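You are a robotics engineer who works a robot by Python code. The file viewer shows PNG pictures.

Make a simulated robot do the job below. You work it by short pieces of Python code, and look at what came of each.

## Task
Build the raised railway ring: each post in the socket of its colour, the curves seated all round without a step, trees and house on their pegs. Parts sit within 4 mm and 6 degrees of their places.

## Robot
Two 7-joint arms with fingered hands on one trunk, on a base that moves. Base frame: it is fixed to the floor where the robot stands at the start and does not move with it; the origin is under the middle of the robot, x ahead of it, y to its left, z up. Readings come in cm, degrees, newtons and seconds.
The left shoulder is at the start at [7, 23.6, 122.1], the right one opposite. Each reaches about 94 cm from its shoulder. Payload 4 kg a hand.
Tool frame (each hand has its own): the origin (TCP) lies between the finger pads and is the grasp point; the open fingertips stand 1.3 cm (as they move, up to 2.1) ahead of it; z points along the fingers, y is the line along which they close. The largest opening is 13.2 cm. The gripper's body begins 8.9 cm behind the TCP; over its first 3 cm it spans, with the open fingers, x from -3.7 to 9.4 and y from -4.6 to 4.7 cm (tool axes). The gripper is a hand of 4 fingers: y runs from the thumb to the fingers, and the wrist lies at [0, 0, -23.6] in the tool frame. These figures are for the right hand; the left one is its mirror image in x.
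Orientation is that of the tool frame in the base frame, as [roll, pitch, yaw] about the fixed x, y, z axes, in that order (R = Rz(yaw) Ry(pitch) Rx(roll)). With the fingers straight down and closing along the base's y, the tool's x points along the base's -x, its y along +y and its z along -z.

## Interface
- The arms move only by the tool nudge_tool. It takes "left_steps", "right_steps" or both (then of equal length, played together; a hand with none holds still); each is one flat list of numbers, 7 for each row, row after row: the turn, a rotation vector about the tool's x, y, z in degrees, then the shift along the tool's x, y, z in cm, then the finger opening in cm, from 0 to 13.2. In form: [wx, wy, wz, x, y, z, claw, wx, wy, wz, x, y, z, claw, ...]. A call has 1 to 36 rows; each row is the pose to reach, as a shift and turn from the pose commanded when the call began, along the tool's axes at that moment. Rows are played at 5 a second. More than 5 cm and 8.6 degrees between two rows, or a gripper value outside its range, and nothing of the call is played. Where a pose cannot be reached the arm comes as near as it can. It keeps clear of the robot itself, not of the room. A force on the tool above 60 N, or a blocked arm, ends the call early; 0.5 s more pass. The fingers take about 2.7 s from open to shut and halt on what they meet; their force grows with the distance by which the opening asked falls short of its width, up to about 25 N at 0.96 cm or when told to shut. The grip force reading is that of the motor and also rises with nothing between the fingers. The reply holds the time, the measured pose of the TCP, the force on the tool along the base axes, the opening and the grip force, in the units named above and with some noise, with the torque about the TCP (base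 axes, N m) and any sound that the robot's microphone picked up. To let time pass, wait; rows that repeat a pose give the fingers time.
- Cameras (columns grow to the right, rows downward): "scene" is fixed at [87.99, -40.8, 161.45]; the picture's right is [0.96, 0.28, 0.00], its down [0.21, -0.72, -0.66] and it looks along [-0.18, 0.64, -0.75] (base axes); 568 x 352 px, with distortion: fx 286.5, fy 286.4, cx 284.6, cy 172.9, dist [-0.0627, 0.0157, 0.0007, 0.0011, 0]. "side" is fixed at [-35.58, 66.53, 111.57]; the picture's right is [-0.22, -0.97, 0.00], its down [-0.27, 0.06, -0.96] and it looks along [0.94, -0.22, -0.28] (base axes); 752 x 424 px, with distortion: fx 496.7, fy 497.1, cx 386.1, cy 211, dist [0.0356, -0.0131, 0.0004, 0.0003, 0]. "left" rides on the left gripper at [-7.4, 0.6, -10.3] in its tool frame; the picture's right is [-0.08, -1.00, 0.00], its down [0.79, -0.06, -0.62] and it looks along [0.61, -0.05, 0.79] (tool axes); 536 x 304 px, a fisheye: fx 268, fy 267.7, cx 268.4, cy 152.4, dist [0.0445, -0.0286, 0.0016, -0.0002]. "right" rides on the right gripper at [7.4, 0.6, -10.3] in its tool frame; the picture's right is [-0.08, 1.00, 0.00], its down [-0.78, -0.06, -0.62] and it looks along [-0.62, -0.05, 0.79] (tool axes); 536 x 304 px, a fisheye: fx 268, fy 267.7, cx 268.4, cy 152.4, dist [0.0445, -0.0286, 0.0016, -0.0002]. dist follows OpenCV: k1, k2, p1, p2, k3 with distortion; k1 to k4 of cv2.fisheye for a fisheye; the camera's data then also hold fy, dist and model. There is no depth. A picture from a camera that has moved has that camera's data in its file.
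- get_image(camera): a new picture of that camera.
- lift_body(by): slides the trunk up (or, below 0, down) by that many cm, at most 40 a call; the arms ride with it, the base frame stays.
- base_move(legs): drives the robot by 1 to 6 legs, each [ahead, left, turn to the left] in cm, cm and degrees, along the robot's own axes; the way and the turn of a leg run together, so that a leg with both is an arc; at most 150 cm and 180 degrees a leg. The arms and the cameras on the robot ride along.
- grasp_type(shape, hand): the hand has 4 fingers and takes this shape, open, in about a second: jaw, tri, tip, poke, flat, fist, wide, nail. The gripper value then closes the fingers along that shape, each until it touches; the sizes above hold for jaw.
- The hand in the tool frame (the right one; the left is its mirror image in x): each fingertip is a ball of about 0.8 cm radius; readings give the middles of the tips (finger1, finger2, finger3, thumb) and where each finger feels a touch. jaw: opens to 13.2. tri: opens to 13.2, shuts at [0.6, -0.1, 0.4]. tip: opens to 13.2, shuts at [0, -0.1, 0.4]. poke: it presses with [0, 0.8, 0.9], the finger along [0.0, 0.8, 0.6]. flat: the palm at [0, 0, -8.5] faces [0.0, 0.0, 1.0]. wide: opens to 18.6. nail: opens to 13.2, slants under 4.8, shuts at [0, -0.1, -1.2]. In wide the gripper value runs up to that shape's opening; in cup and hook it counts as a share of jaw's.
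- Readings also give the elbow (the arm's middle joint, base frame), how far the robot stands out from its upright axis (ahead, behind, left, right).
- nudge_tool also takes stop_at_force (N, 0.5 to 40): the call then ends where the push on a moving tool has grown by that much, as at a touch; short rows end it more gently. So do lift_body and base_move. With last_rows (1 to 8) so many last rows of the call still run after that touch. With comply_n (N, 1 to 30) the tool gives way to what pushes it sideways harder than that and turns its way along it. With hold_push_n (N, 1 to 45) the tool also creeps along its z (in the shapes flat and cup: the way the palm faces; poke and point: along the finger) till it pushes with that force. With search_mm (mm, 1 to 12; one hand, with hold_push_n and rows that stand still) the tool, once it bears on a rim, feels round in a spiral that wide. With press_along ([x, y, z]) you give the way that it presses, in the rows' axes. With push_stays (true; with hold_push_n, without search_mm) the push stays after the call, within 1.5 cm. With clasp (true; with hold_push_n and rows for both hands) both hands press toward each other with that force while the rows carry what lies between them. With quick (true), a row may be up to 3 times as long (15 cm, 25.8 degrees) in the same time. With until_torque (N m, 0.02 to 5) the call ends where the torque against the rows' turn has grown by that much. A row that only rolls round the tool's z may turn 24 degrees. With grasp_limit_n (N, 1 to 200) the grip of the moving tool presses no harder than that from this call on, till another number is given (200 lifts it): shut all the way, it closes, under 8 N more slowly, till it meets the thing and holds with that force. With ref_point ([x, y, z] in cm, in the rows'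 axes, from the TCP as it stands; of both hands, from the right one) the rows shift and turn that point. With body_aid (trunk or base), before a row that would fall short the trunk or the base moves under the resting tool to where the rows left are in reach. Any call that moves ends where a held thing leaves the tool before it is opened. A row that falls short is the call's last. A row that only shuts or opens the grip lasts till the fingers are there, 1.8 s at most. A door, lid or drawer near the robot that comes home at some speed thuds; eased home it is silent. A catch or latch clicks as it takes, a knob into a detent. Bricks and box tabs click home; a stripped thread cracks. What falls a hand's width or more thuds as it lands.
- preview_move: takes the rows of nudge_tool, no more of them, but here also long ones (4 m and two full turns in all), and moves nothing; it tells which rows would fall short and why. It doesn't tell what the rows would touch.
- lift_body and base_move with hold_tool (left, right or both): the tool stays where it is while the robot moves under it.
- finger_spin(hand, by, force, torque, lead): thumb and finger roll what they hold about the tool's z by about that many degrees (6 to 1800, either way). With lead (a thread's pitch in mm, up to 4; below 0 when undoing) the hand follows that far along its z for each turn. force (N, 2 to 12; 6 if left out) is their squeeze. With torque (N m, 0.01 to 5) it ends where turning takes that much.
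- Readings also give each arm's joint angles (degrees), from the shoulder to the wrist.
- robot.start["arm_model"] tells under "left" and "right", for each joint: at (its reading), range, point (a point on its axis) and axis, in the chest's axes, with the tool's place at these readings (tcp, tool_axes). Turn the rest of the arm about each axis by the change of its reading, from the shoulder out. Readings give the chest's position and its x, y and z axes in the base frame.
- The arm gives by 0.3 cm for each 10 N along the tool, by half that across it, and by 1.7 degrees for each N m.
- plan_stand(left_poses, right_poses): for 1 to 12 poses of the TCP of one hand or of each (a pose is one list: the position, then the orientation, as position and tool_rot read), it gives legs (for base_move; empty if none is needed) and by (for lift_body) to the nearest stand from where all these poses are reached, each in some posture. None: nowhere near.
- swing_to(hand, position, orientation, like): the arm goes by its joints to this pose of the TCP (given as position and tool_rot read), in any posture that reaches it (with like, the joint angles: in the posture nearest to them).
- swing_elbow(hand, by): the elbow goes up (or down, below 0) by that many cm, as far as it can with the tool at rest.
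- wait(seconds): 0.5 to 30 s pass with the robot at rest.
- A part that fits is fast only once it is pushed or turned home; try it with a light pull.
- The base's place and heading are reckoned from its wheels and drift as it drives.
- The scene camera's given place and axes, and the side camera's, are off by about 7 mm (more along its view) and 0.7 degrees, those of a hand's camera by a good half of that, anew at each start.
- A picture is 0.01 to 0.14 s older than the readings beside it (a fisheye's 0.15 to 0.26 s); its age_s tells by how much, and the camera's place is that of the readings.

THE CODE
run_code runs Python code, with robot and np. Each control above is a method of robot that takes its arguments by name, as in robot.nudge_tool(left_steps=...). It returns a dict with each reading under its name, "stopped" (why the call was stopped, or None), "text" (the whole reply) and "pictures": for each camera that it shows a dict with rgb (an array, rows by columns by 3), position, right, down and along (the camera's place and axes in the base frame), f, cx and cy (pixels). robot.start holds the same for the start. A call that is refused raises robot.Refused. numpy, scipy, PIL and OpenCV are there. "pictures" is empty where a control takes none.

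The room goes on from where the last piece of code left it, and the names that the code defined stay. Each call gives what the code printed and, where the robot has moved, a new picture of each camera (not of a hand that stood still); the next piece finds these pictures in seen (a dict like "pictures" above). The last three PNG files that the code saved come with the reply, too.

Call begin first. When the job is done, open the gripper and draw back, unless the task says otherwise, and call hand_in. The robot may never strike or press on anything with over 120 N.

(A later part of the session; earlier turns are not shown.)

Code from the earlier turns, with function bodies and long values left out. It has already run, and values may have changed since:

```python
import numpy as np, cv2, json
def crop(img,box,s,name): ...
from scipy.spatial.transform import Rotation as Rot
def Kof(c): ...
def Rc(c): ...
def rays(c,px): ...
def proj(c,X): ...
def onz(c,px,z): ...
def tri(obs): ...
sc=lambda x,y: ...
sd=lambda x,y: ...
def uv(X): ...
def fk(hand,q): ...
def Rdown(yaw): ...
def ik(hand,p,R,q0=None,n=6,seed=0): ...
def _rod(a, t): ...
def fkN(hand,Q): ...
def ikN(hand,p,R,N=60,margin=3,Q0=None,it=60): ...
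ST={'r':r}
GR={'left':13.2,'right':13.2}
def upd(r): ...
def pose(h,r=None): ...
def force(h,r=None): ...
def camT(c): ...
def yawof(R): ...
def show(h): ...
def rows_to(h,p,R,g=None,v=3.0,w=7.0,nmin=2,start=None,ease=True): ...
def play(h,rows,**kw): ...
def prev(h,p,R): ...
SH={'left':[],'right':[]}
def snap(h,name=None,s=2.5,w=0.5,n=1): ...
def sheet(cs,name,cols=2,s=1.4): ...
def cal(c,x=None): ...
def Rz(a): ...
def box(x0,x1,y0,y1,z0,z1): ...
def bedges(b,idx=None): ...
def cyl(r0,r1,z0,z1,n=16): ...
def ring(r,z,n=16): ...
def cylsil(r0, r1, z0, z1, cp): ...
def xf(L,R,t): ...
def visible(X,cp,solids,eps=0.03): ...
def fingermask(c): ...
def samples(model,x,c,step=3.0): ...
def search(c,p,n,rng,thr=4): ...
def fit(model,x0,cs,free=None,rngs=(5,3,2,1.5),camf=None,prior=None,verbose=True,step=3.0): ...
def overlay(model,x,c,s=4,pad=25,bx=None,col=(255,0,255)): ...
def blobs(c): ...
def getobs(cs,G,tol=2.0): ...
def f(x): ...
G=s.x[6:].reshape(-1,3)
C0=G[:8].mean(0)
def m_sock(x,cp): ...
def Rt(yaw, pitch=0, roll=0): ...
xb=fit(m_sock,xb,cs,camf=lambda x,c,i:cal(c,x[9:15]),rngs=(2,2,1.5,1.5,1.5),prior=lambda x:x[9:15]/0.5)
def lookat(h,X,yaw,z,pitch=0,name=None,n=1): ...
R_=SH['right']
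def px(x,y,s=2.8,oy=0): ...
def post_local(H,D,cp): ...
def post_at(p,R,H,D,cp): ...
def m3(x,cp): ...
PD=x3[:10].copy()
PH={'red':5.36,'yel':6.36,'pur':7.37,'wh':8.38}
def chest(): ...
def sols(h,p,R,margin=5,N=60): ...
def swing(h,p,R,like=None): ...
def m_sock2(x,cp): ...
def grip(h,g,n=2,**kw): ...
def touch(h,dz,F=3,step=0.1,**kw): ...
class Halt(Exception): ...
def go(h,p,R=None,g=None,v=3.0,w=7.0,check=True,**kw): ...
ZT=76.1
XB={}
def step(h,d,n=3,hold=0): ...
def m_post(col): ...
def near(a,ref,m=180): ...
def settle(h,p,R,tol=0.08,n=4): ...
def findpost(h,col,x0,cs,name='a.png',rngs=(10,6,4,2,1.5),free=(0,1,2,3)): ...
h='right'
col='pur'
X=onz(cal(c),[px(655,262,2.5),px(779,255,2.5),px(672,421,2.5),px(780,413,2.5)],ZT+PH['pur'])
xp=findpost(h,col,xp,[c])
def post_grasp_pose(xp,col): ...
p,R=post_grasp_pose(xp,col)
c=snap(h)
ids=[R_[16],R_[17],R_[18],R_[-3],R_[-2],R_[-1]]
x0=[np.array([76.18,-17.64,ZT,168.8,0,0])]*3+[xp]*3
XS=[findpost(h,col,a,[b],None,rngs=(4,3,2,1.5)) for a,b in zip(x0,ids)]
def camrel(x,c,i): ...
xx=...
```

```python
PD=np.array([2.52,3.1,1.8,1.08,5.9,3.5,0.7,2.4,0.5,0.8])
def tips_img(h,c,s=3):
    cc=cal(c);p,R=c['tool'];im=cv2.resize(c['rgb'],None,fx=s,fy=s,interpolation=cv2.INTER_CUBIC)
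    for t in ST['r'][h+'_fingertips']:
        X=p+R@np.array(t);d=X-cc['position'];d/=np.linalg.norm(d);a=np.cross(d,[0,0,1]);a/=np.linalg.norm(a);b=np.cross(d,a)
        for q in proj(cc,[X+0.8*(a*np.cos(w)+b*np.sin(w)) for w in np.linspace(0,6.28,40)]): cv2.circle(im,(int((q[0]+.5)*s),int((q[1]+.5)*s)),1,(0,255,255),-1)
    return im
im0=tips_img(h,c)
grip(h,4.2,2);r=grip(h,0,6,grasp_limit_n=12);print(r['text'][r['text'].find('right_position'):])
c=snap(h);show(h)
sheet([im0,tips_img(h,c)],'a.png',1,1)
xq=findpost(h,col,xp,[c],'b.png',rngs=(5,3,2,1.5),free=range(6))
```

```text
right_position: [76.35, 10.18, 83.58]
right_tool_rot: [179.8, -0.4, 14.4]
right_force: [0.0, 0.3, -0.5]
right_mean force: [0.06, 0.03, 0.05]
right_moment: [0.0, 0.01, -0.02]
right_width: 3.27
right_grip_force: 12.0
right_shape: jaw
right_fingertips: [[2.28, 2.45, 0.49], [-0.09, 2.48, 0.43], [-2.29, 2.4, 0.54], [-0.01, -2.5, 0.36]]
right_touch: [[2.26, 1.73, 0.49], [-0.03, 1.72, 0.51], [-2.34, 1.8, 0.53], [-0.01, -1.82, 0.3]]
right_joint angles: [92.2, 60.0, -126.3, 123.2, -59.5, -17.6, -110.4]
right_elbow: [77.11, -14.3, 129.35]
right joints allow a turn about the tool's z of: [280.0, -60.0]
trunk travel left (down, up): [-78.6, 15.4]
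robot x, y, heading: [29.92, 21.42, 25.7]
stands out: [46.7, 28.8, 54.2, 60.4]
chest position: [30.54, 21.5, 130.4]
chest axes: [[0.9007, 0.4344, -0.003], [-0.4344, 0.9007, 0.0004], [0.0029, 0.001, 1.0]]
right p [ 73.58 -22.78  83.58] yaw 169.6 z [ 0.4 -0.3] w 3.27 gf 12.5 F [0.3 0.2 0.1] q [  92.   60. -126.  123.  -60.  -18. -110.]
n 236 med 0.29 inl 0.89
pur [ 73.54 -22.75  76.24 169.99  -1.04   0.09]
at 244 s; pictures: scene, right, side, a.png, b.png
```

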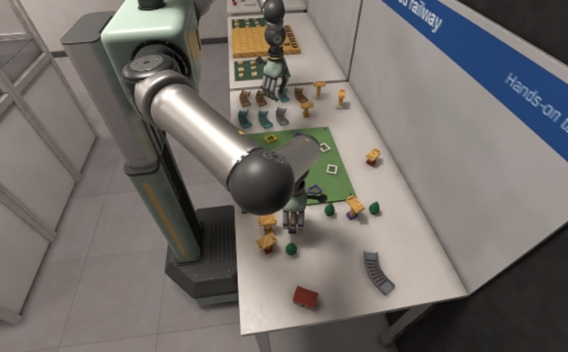

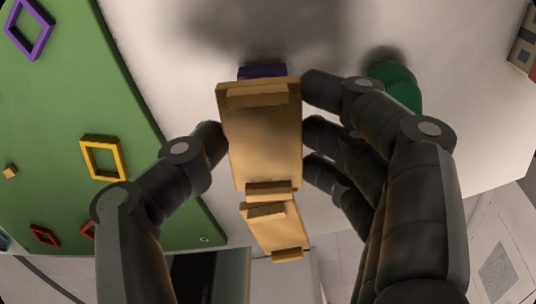

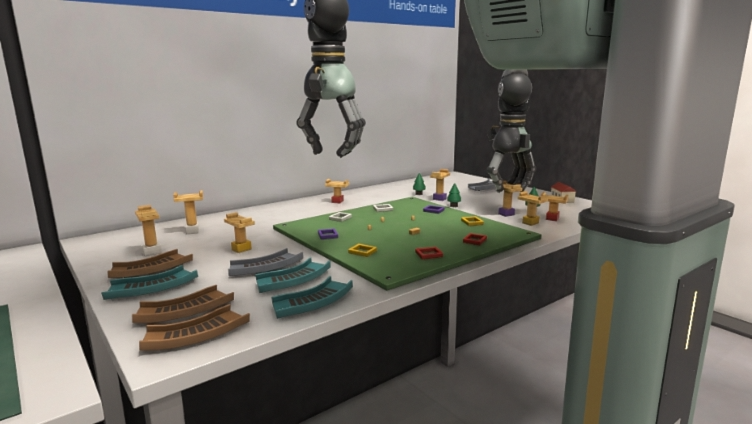

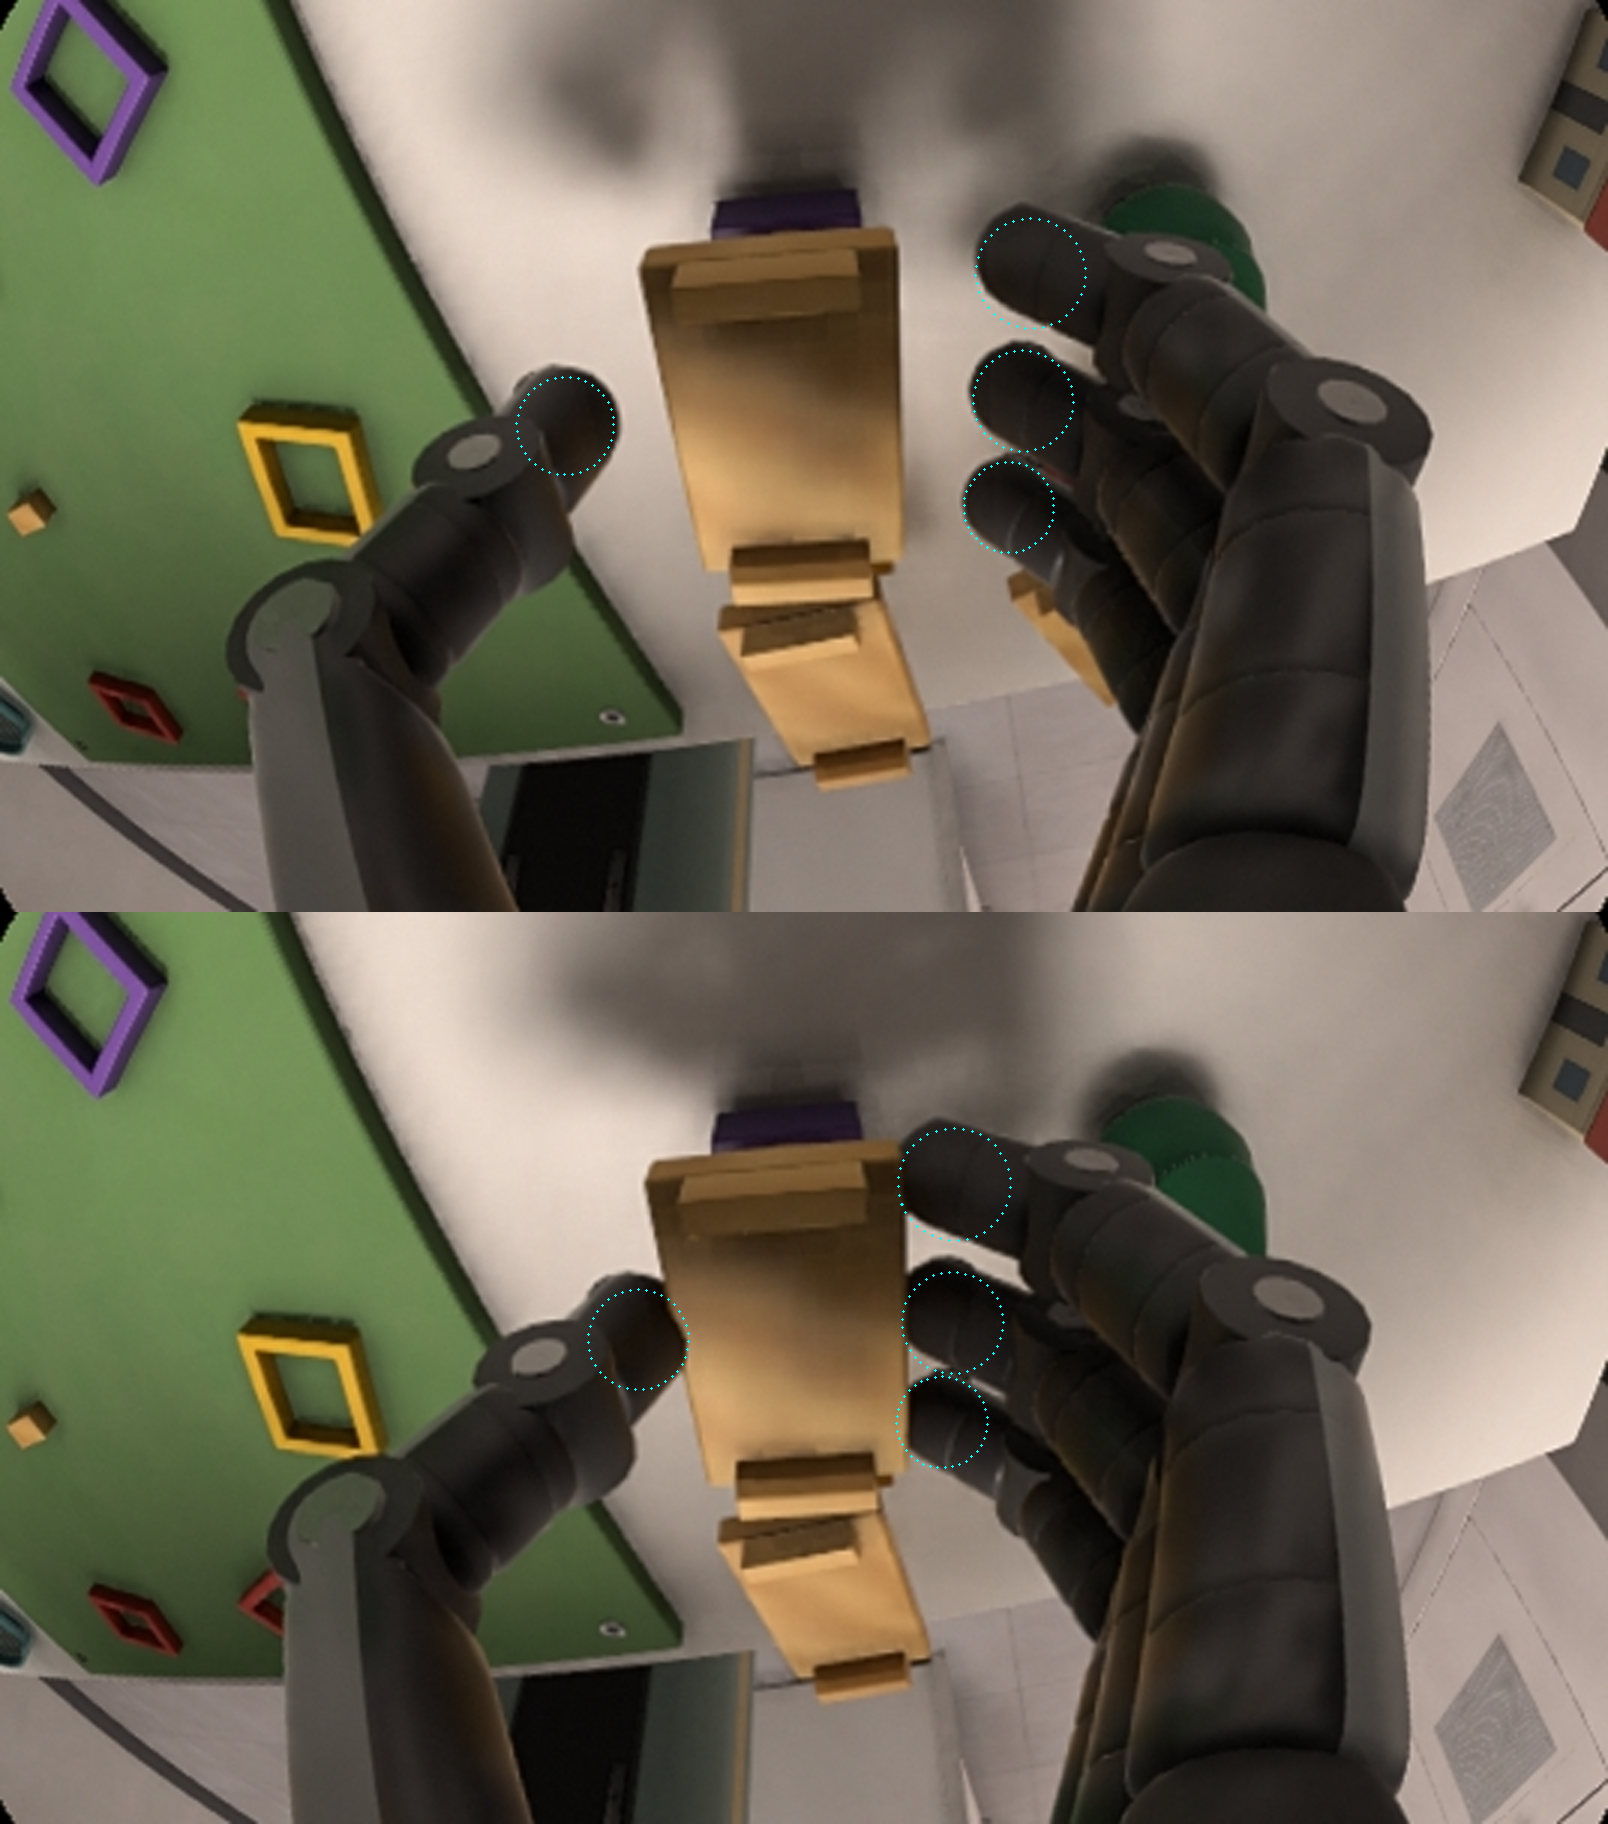

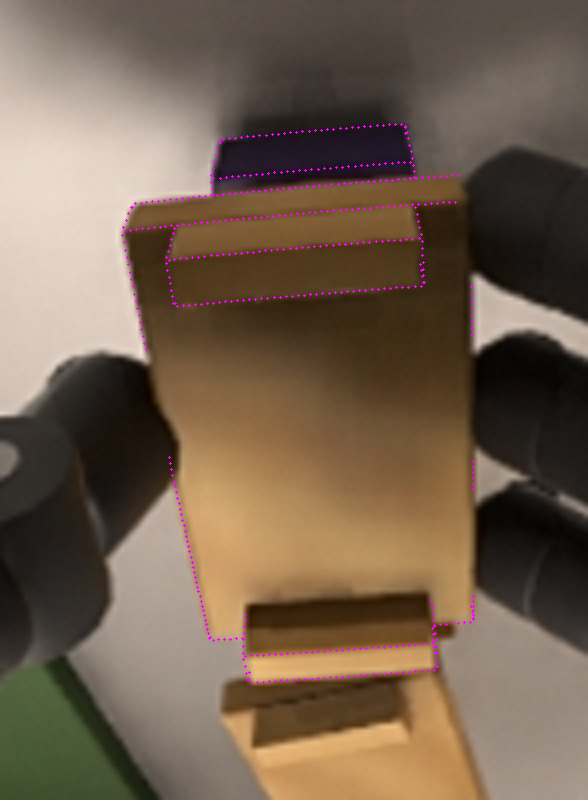

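```python
MOUNT={}
for hh in SH:
    MOUNT[hh]=(np.mean([c['tool'][1].T@(c['position']-c['tool'][0]) for c in SH[hh]],0),Rot.from_matrix([c['tool'][1].T@Rc(c) for c in SH[hh]]).mean().as_matrix())
def toolof(c):
    m,M=MOUNT[c['hand']];R=Rc(c)@M.T;return c['position']-R@m,R
def x2pose(x,H): return np.array([x[0],x[1],x[2]+H]),Rz(x[3])@Rot.from_rotvec([x[4],x[5],0],degrees=True).as_matrix()
def pose2x(p,R,H):
    z=R[:,2];ax=np.cross([0,0,1],z);s=np.linalg.norm(ax);T=Rot.from_rotvec(ax/max(s,1e-9)*np.arctan2(s,z[2])).as_matrix()
    M=T.T@R;yaw=np.degrees(np.arctan2(M[1,0],M[0,0]));rv=Rot.from_matrix(Rz(-yaw)@R).as_rotvec(degrees=True)
    return np.array([p[0],p[1],p[2]-H,yaw,rv[0],rv[1]])
def inhand(x,H,c):
    p,R=x2pose(x,H);tp,tR=toolof(c);return tR.T@(p-tp),tR.T@R
def held_x(G,H,c):
    tp,tR=toolof(c);return pose2x(tp+tR@G[0],tR@G[1],H)
def tool_for(G,p,R):
    tR=R@G[1].T;return p-tR@G[0],tR
SOCK=dict(whL=0,purL=1,yelL=2,redL=3,redR=4,yelR=5,purR=6,whR=7)
RR=16.96
def sock(b,k):
    a=b[3]+22.5+45*k;return np.array([b[0],b[1],b[2]])+Rz(a)@[RR,0,0],a
PLACED={}
def m_board(extra=[]):
    def m(x,cp):
        E,S=m_sock(np.r_[x[:4],RR,xb[5:9]],cp);S=S+extra
        for k,cl in PLACED.items():
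            p,a=sock(x,k);S=S+post_at(p,Rz(a),PH[cl],PD,cp)[1]
        M=Rz(x[3]);t=np.array(x[:3])
        for q in PEGS: 
            E+=xf(ring(0.36,0.9,8),M,t+M@q)
        E+=xf(bedges(box(-0.55,0.55,-1.1,1.1,0,0.9),range(4,8)),M,t+M@HPEG)
        return E,S
    return m
PEGS=[Rz(-0.95)@(G[j]-C0)*[1,1,0] for j in (9,10,11)];HPEG=Rz(-0.95)@(G[8]-C0)*[1,1,0];print(PEGS,HPEG)
def measure_post(h,col,Gp,k,name='a.png'):
    c=snap(h);H=PH[col];x0=held_x(Gp,H,c)
    x=fit(m_post(col),x0,[c],rngs=(4,2,1.5),prior=lambda x:np.array([(x[2]-x0[2])/0.1]))
    S=m_post(col)(x,c['position'])[1];b0=XB[h][:4]
    b=fit(m_board(S),b0,[c],rngs=(3,2,1.5),prior=lambda x:(x-b0)/np.array([.3,.3,.1,.15]))
    top,R=x2pose(x,H);foot=top-R[:,2]*H;s,a=sock(b,k);e=Rz(-a)@(foot-s)
    print('board-',b-b0,'| foot err rad,tan,z',e,'yaw err %.1f'%(near(x[3],a)-a),'tilt',x[4:6])
    if name: sheet([overlay(lambda _,cp:tuple(i+j for i,j in zip(m_post(col)(x,cp),m_board()(b,cp))),x,c,s=3,bx=(0,0,536,304))],name,1,1)
    return x,b,inhand(x,H,c),c
def post_target(Gp,col,b,k,dz,yawref):
    s,a=sock(b,k);return tool_for(Gp,s+[0,0,PH[col]+dz],Rz(near(a,yawref)))
Gp=inhand(xq,PH[col],c);print(Gp)
p,R=pose(h);go(h,p+[0,0,2],R,v=1);go(h,p+[0,0,10],R)
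k=SOCK['purR'];p,R=post_target(Gp,col,XB[h],k,8,113);go(h,p,R)
p,R=post_target(Gp,col,XB[h],k,1.5,113);go(h,p,R,v=2)
x,b,Gp,c=measure_post(h,col,Gp,k);print(Gp[0]);show(h)
```

```text
[array([ 3.96, -6.55,  0.  ]), array([ 7.46, -0.04,  0.  ]), array([4.46, 6.  , 0.  ])] [-4.02 -0.02  0.  ]
(array([-0.22,  0.04,  0.03]), array([[-1.  ,  0.01,  0.01],
       [ 0.01,  1.  ,  0.02],
       [-0.01,  0.02, -1.  ]]))
n 205 med 0.28 inl 0.87
n 287 med 0.26 inl 0.86
board- [-0.03  0.02  0.15  0.02] | foot err rad,tan,z [0.06 0.2  1.38] yaw err -0.1 tilt [-0.49 -0.14]
[-0.2   0.05  0.01]
right p [84.68 -7.81 86.09] yaw 112.8 z [-0.7 -0.7] w 3.27 gf 12.3 F [-0. -1.  0.] q [  91.   30. -117.  102.  -64.   -4.  -41.]
at 252 s; pictures: scene, right, side, a.png
```

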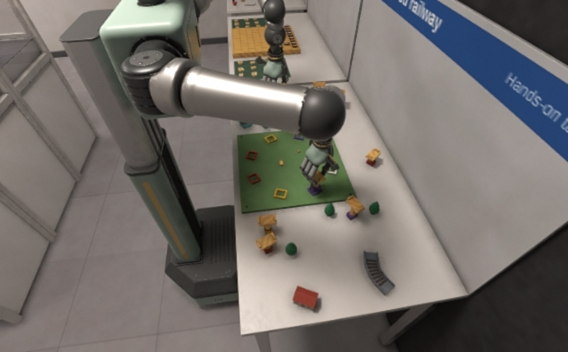

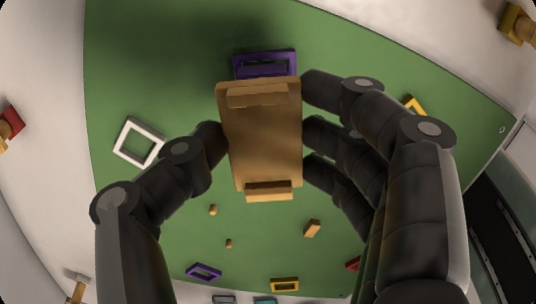

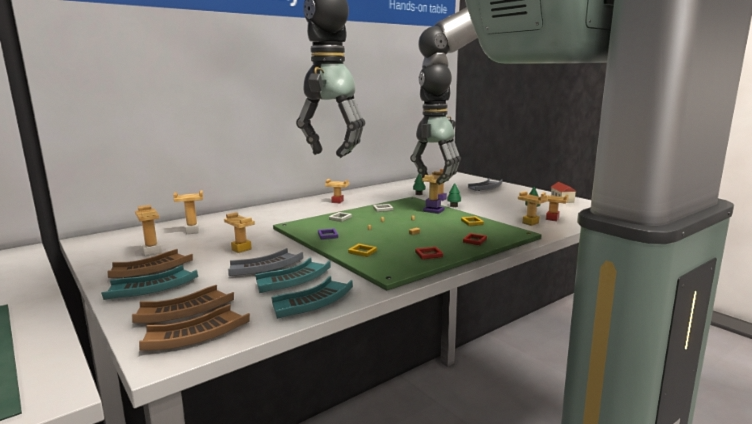

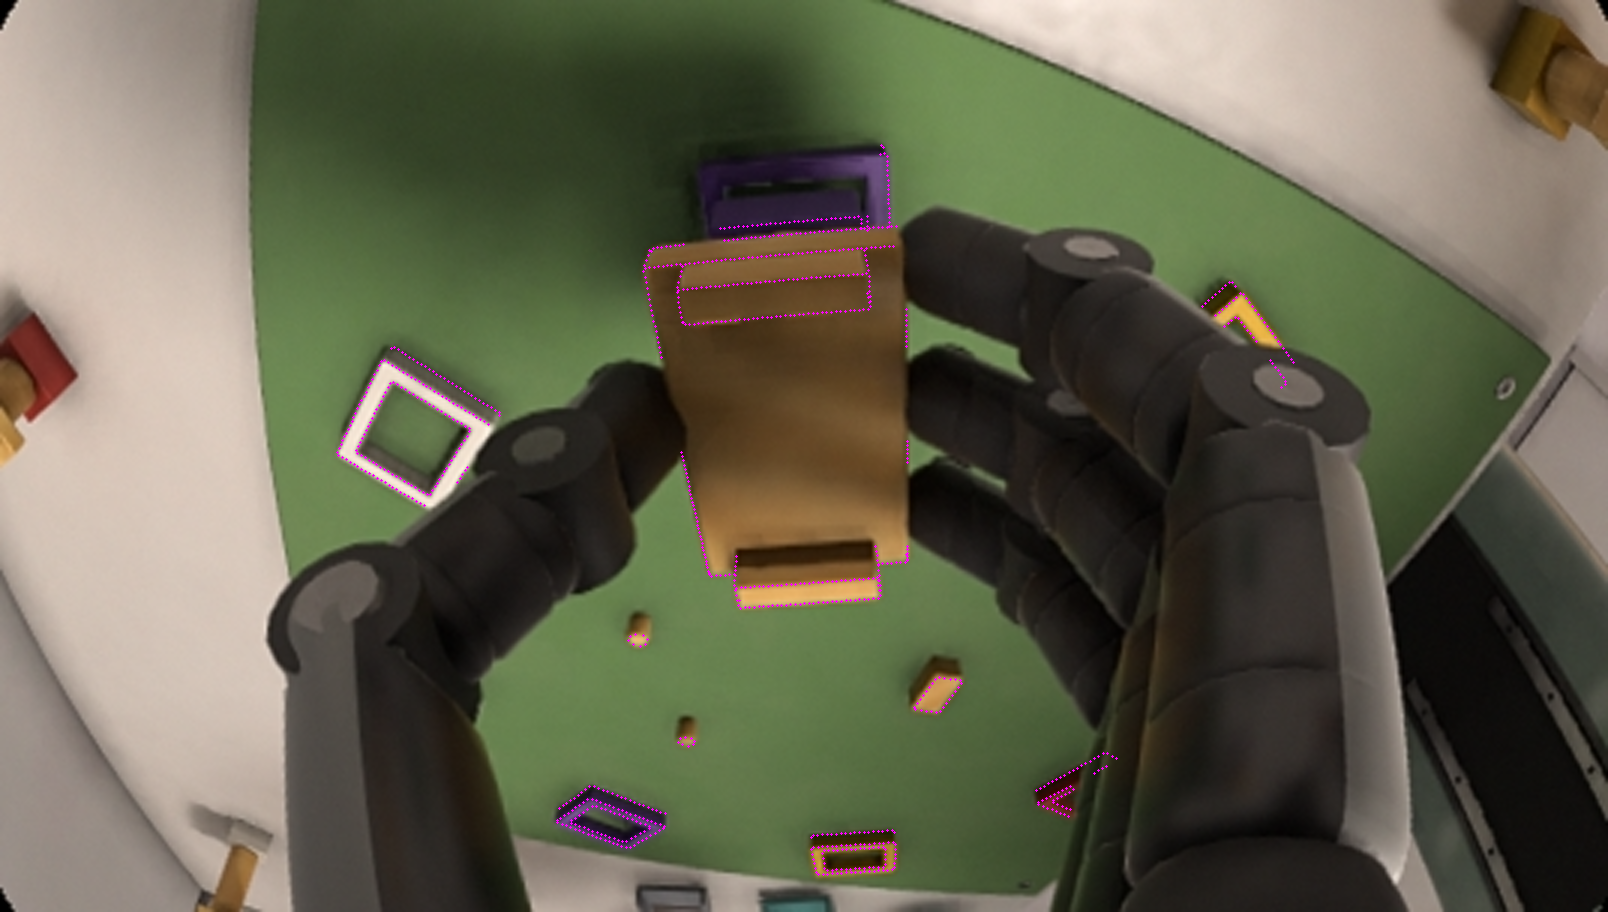

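```python
def fingermask(c):
    if 'fm2' in c: return c['fm2']
    im=cv2.GaussianBlur(c['rgb'],(0,0),1).astype(int);m=((im.max(2)<70)&(im.max(2)-im.min(2)<14)&(im[...,1]-im[...,0]<4)&(im[...,2]-im[...,1]<5)).astype(np.uint8)
    m[:62]=0;m=cv2.morphologyEx(m,cv2.MORPH_OPEN,np.ones((5,5)));m=cv2.morphologyEx(m,cv2.MORPH_CLOSE,np.ones((9,9)))
    n,lab,st,_=cv2.connectedComponentsWithStats(m);m=np.isin(lab,[i for i in range(1,n) if st[i,4]>700]).astype(np.uint8)
    cn,_=cv2.findContours(m,cv2.RETR_EXTERNAL,cv2.CHAIN_APPROX_SIMPLE);cv2.drawContours(m,cn,-1,1,-1)
    return cv2.dilate(m,np.ones((7,7)))>0
def foot_err(h,col,Gp,b,k):
    tp,tR=pose(h);top=tp+tR@Gp[0];R=tR@Gp[1];s,a=sock(b,k);return Rz(-a)@(top-R[:,2]*PH[col]-s)
def align_post(h,col,Gp,b,k,dz,n=5):
    for i in range(n):
        p,R=post_target(Gp,col,b,k,dz,yawof(pose(h)[1]));e=foot_err(h,col,Gp,b,k)
        if i and np.hypot(e[0],e[1])<0.07 and abs(e[2]-dz)<0.15: break
        q=pose(h)[0];go(h,q+(p-q)*(1 if i==0 else 0.8),R,v=1,check=False)
    print('aligned',foot_err(h,col,Gp,b,k))
align_post(h,col,Gp,b,k,1.0)
x,b,Gp,c=measure_post(h,col,Gp,k,'a.png')
align_post(h,col,Gp,b,k,0.95)
r=touch(h,1.3,F=4,step=0.1);print(foot_err(h,col,Gp,b,k));show(h)
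x,b,Gp,c=measure_post(h,col,Gp,k,'b.png')
```

```text
aligned [ 0.03 -0.15  1.12]
n 237 med 0.27 inl 0.86
n 378 med 0.28 inl 0.85
board- [ 0.13  0.07 -0.07 -0.16] | foot err rad,tan,z [-0.1  -0.07  1.36] yaw err 0.4 tilt [0.47 0.13]
aligned [ 0.07 -0.09  0.93]
STOPPED: stopped in row 4 (right hand): the force on the tool changed by as much as was asked; the commanded pose now lies on the row's line, as far along as the tool got
[ 0.06 -0.06  0.96]
right p [84.65 -7.71 85.57] yaw 112.7 z [-1.3 -0.3] w 3.27 gf 12.3 F [ 0.1 -0.3  1.2] q [  90.   30. -117.  101.  -64.   -4.  -41.]
n 239 med 0.28 inl 0.87
n 366 med 0.32 inl 0.82
board- [-0.12 -0.09 -0.11  0.17] | foot err rad,tan,z [-0.02  0.08  1.06] yaw err -0.3 tilt [-0.52 -0.27]
at 260 s; pictures: scene, right, side, a.png, b.png
```

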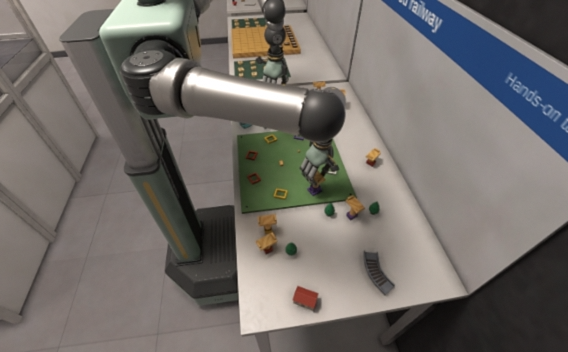

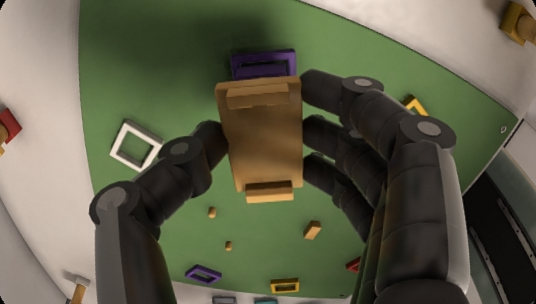

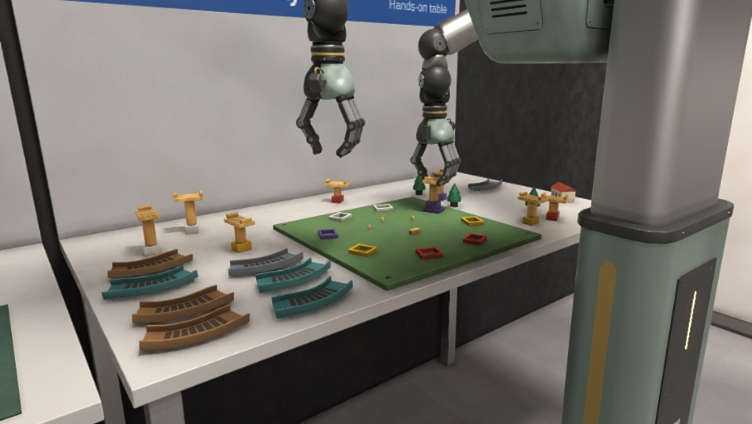

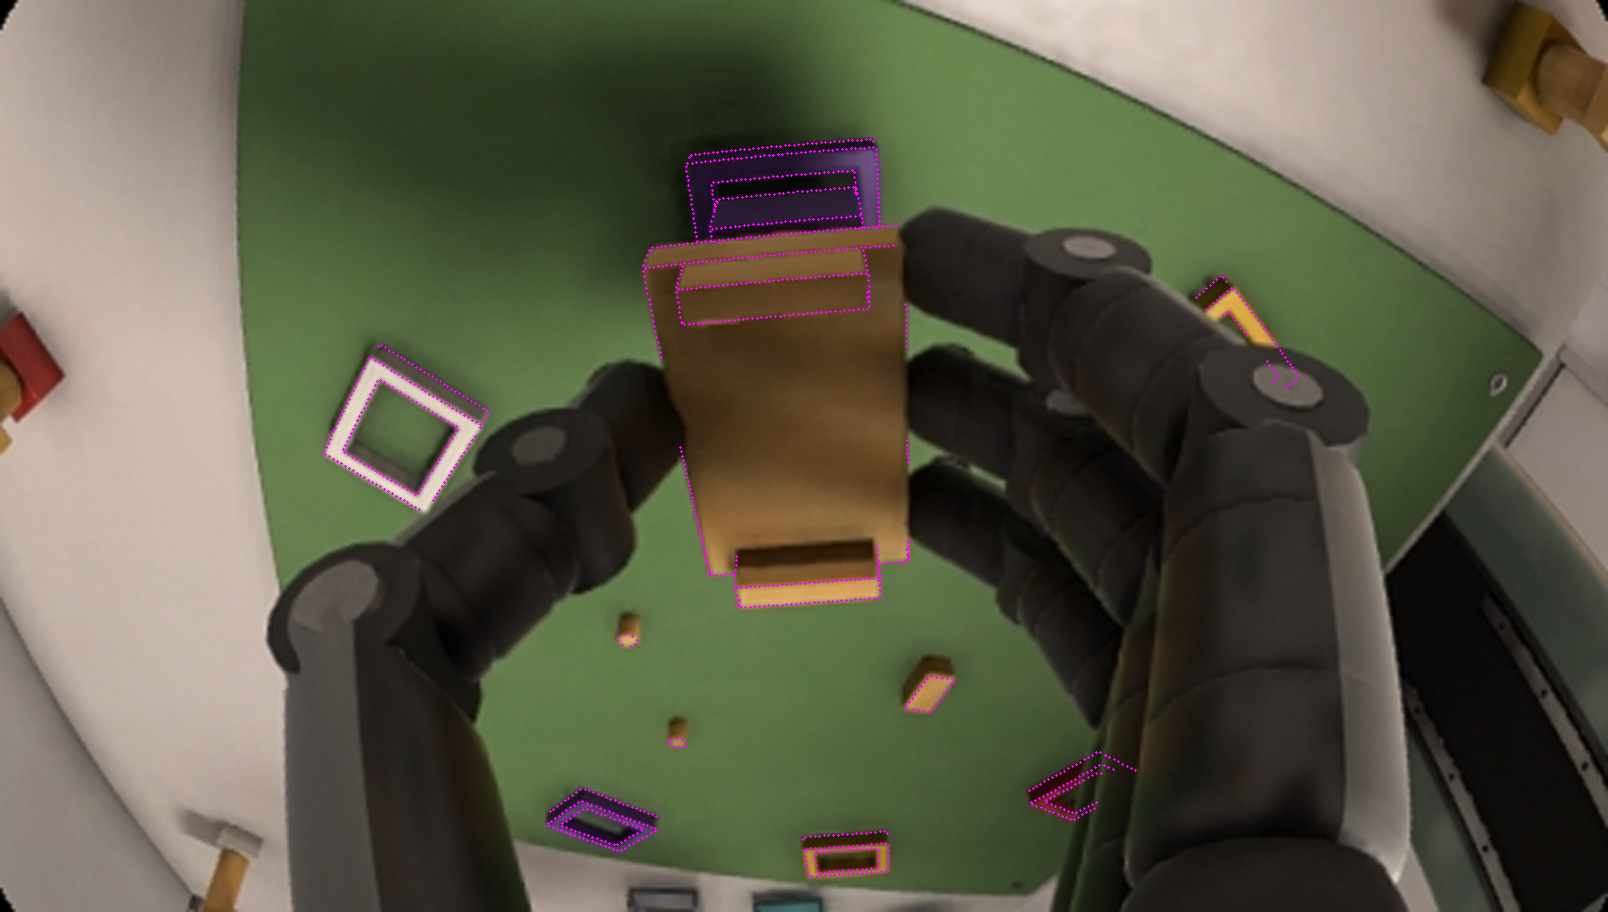

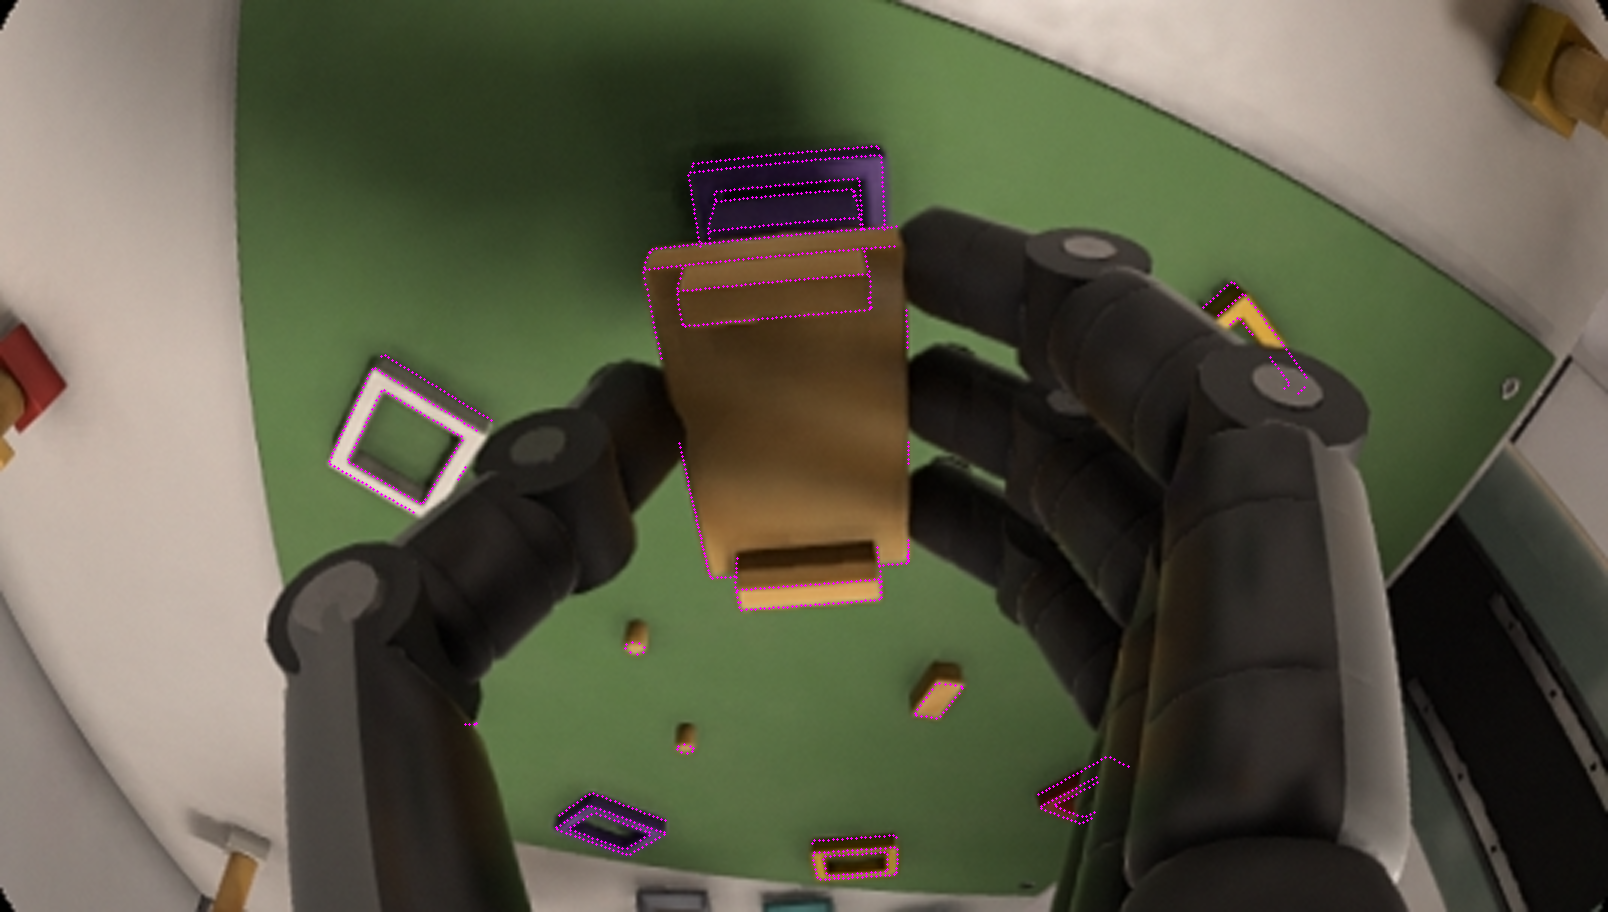

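```python
r=play(h,[[0,0,0,0,0,0,GR[h]]]*10,hold_push_n=8,search_mm=3);print(r['text'][:700]);print(foot_err(h,col,Gp,b,k));show(h)
x,b,Gp,c=measure_post(h,col,Gp,k,'b.png')
```

```text
STOPPED: stopped in row 10 (right hand): it sank and bears again, or is held from two sides; the commanded pose is now the measured one
time: 268.1
left_position: [55.88, 56.53, 97.93]
left_tool_rot: [-179.9, -0.3, -25.3]
left_force: [0.4, -0.2, 1.1]
left_mean force: [-0.03, 0.0, 0.02]
left_moment: [-0.02, 0.01, 0.0]
left_width: 3.45
left_grip_force: 0.0
left_shape: jaw
left_fingertips: [[-2.32, 2.55, 0.54], [0.0, 2.54, 0.53], [2.26, 2.54, 0.48], [-0.07, -2.69, 0.41]]
left_joint angles: [112.1, 45.1, -121.2, 133.7, -68.4, 0.6, 33.6]
left_elbow: [38.88, 76.99, 139.74]
right_position: [80.02, 28.27, 84.67]
right_tool_rot: [178.9, 0.2, -42.4]
right_force: [1.0, -1.5, 0.8]
right_mean force: [-0.41, -0.7, 4.15]
right_moment: [0.02, -0.01, 0.04]
right_width: 3.3
right_grip_force: 12.2
right_shape: jaw
right_fingertips: [[2.29, 2.3
[0.1  0.   0.14]
right p [84.5  -7.9  84.67] yaw 112.8 z [-1.1 -0.2] w 3.3 gf 12.2 F [ 0.3 -1.8  0.8] q [  89.   30. -117.  101.  -64.   -5.  -42.]
n 236 med 0.29 inl 0.85
n 323 med 0.26 inl 0.80
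board- [ 0.1   0.01 -0.01 -0.  ] | foot err rad,tan,z [ 0.13 -0.06  0.13] yaw err 0.1 tilt [ 0.04 -0.54]
at 269 s; pictures: scene, right, side, b.png
```

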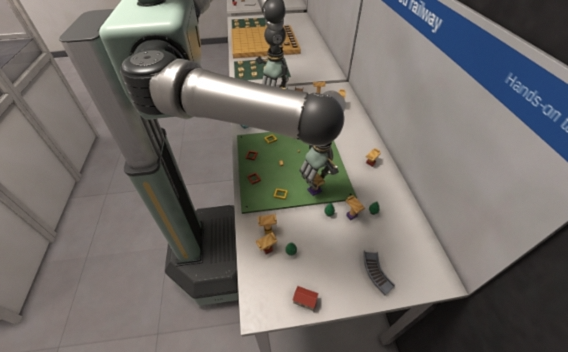

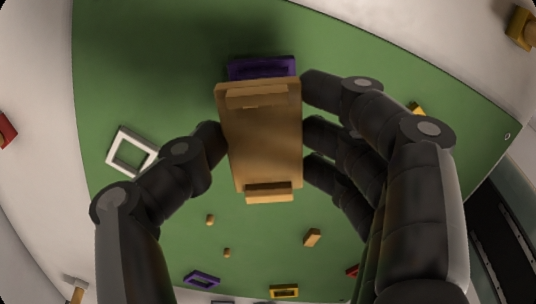

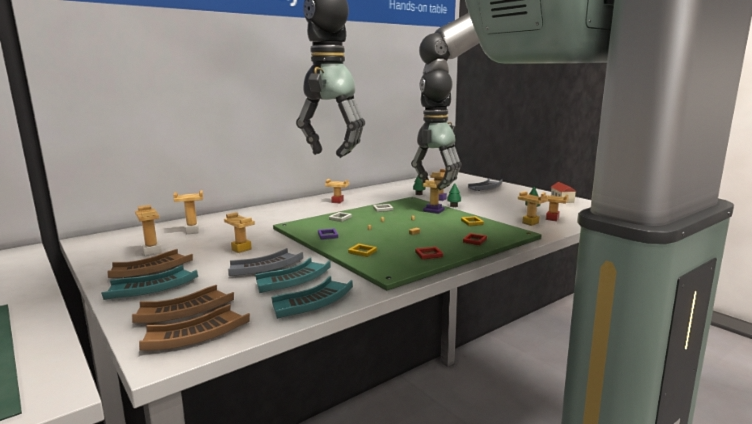

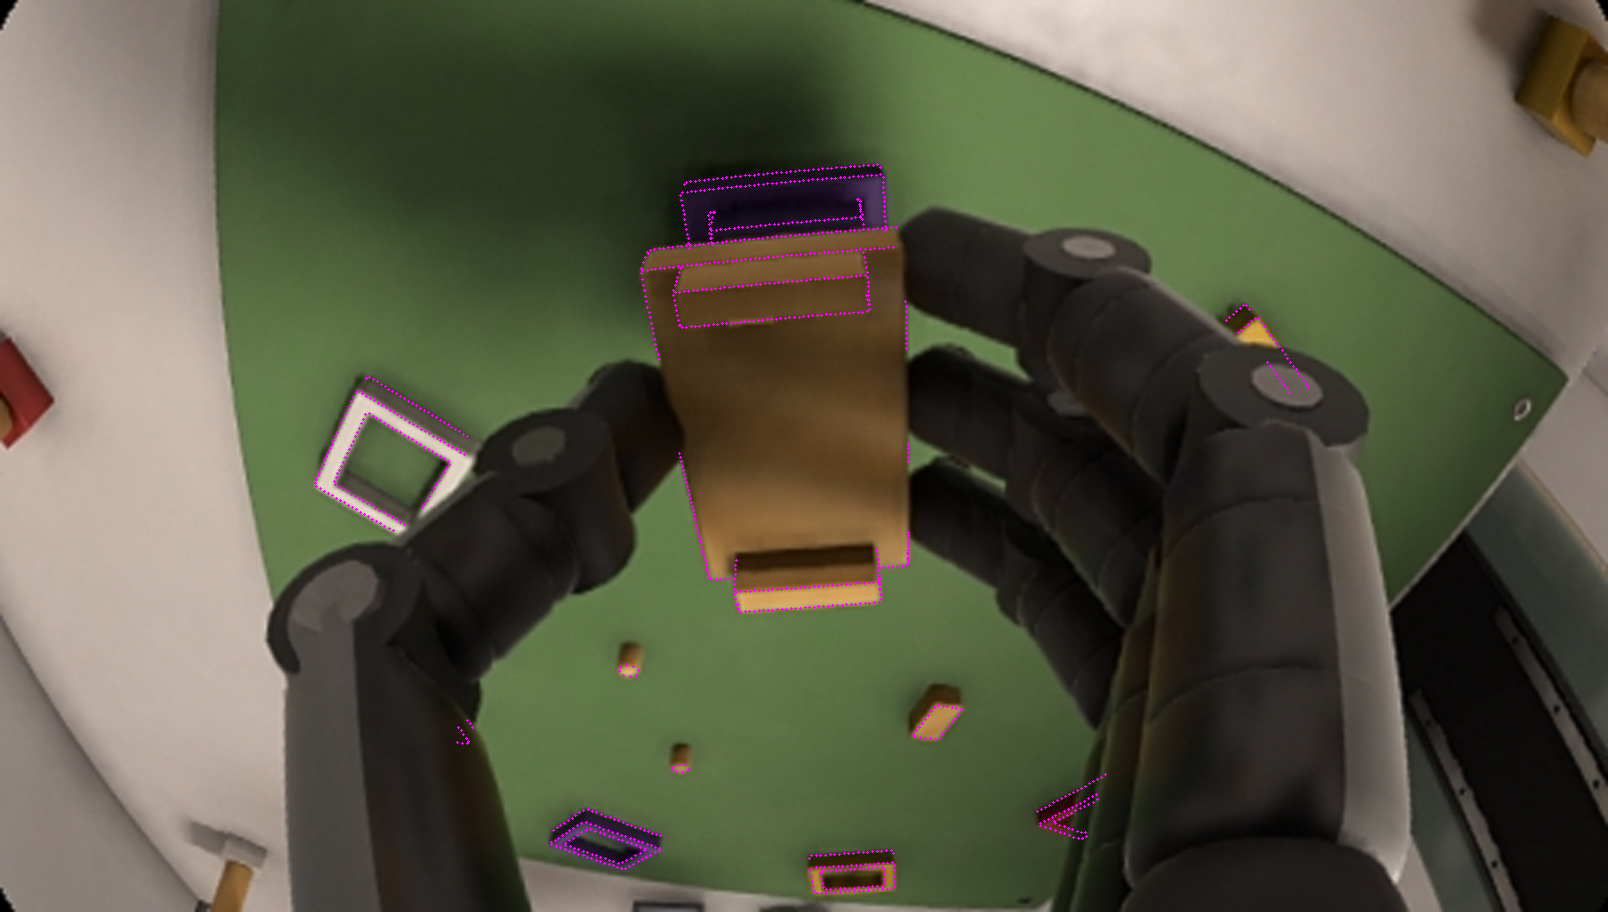

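```python
def release(h,w,up=6):
    w0=ST['r'][h+'_width']
    play(h,[[0,0,0,0,0,0,w0+0.15+(w-w0-0.15)*(i+1)/5] for i in range(5)]+[[0,0,0,0,0,0,w]])
    p,R=pose(h);go(h,p+[0,0,2],R,v=1);go(h,p+[0,0,up],R)
def quality(model,x,c):
    cc=cal(c);I,Tt,p,n=samples(model,x,cc)
    if len(I)==0: return 0,0
    s,ok,g=search(cc,p,n,1.5);return len(I),round(float((ok&(np.abs(s)<1)).mean()),2)
def pick_post(h,col,xp,w=5.4,zs=92):
    xp=np.array(xp,float);p,R=post_grasp_pose(xp,col)
    q=pose(h)[0]
    if q[2]<zs-1: go(h,[q[0],q[1],zs])
    go(h,[p[0],p[1],zs],R,g=7);go(h,p+[0,0,4.5],R,g=w)
    for it in range(2):
        c=snap(h);x=findpost(h,col,xp,[c],'a.png',rngs=(8,5,3,2,1.5) if it==0 else (4,2,1.5));qq=quality(m_post(col),x,c);print(qq)
        if qq[1]<0.55 or np.linalg.norm(x[:2]-xp[:2])>1.0: raise Halt('post not where expected')
        xp=x.copy();xp[2]=ZT;p,R=post_grasp_pose(xp,col);p=p-R@[0,0.05,0]
        if it==0: go(h,p+[0,0,2.6],R,v=2);go(h,p,R,v=1,stop_at_force=5)
        if ST['r']['stopped']: raise Halt('touched')
        settle(h,p,R,tol=0.1,n=3)
    grip(h,4.2,2);r=grip(h,0,5,grasp_limit_n=12);c=snap(h);show(h);print(ST['r'].get(h+'_touch'))
    if not 3.0<ST['r'][h+'_width']<3.6: raise Halt('bad width')
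    x=findpost(h,col,xp,[c],'b.png',rngs=(5,3,2,1.5),free=range(6));Gp=inhand(x,PH[col],c)
    p,R=pose(h);go(h,p+[0,0,2],R,v=1);go(h,p+[0,0,10.5],R)
    return Gp
release(h,5.6,8);PLACED[k]=col
col='yel';Gp=pick_post(h,col,[65.28,-21.43,ZT,1.7,0,0],w=4.9)
```

```text
right p [84.45 -7.92 92.55] yaw 112.8 z [-1.1 -0.1] w 5.56 gf 0.0 F [-0.1 -0.4 -0.4] q [  96.   32. -112.  107.  -71.    0.  -38.]
Traceback (most recent call last):
  File "code33", line 28, in <module>
    col='yel';Gp=pick_post(h,col,[65.28,-21.43,ZT,1.7,0,0],w=4.9)
                 ~~~~~~~~~^^^^^^^^^^^^^^^^^^^^^^^^^^^^^^^^^^^^^^^
  File "code33", line 14, in pick_post
    go(h,[p[0],p[1],zs],R,g=7);go(h,p+[0,0,4.5],R,g=w)
    ~~^^^^^^^^^^^^^^^^^^^^^^^^
  File "code23", line 12, in go
    if not t.startswith('every'): show(h);raise Halt(t[:500])
                                          ^^^^^^^^^^^^^^^^^^^
Halt: right hand would fall short: row 20 (row 20: joint 4, 5 at its end (1 is at the shoulder); short by 0.6 cm and 2.0 degrees; the last pose is in reach with the trunk moved by 5.0 cm; with body_aid the robot looks for a place from which the rows are in reach)
right fingertips at the last pose, as now bent (base frame): [[64.4, 10.3, 91.4], [66.4, 11.5, 91.4], [68.5, 12.4, 91.4], [69.7, 4.9, 91.7]]
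at 273 s; pictures: scene, right, side
```

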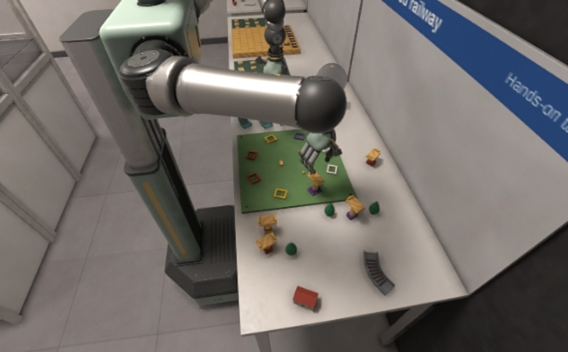

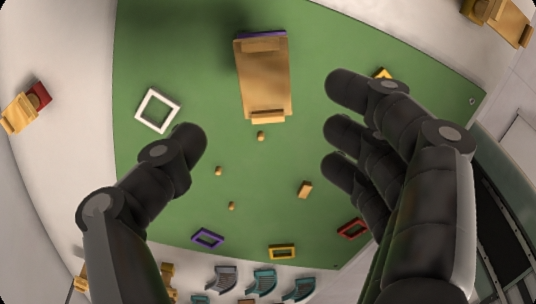

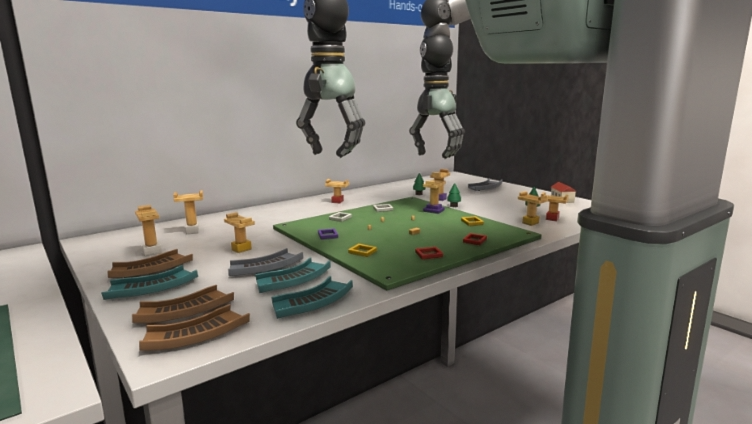

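```python
upd(robot.lift_body(by=6));upd(robot.wait(seconds=1))
col='yel';Gp=pick_post(h,col,[65.28,-21.43,ZT,1.7,0,0],w=4.9)
```

```text
n 156 med 0.19 inl 0.96
yel [ 65.11 -21.31  76.06   2.12   0.     0.  ]
(182, 0.82)
n 238 med 0.23 inl 0.91
yel [ 65.2  -21.38  75.99   2.3    0.     0.  ]
(264, 0.84)
right p [ 65.25 -21.25  82.55] yaw 2.1 z [0.2 0.3] w 3.23 gf 12.0 F [-0.5  0.3 -0.5] q [  71.   62. -122.  125.  -51.  -33.   52.]
[[2.37, 1.68, 0.52], [0.01, 1.65, 0.51], [-2.31, 1.7, 0.46], [0.03, -1.87, 0.3]]
n 213 med 0.24 inl 0.92
yel [ 65.2  -21.26  75.98   2.87  -0.93  -0.51]
at 293 s; pictures: scene, right, left, side, a.png, b.png
```

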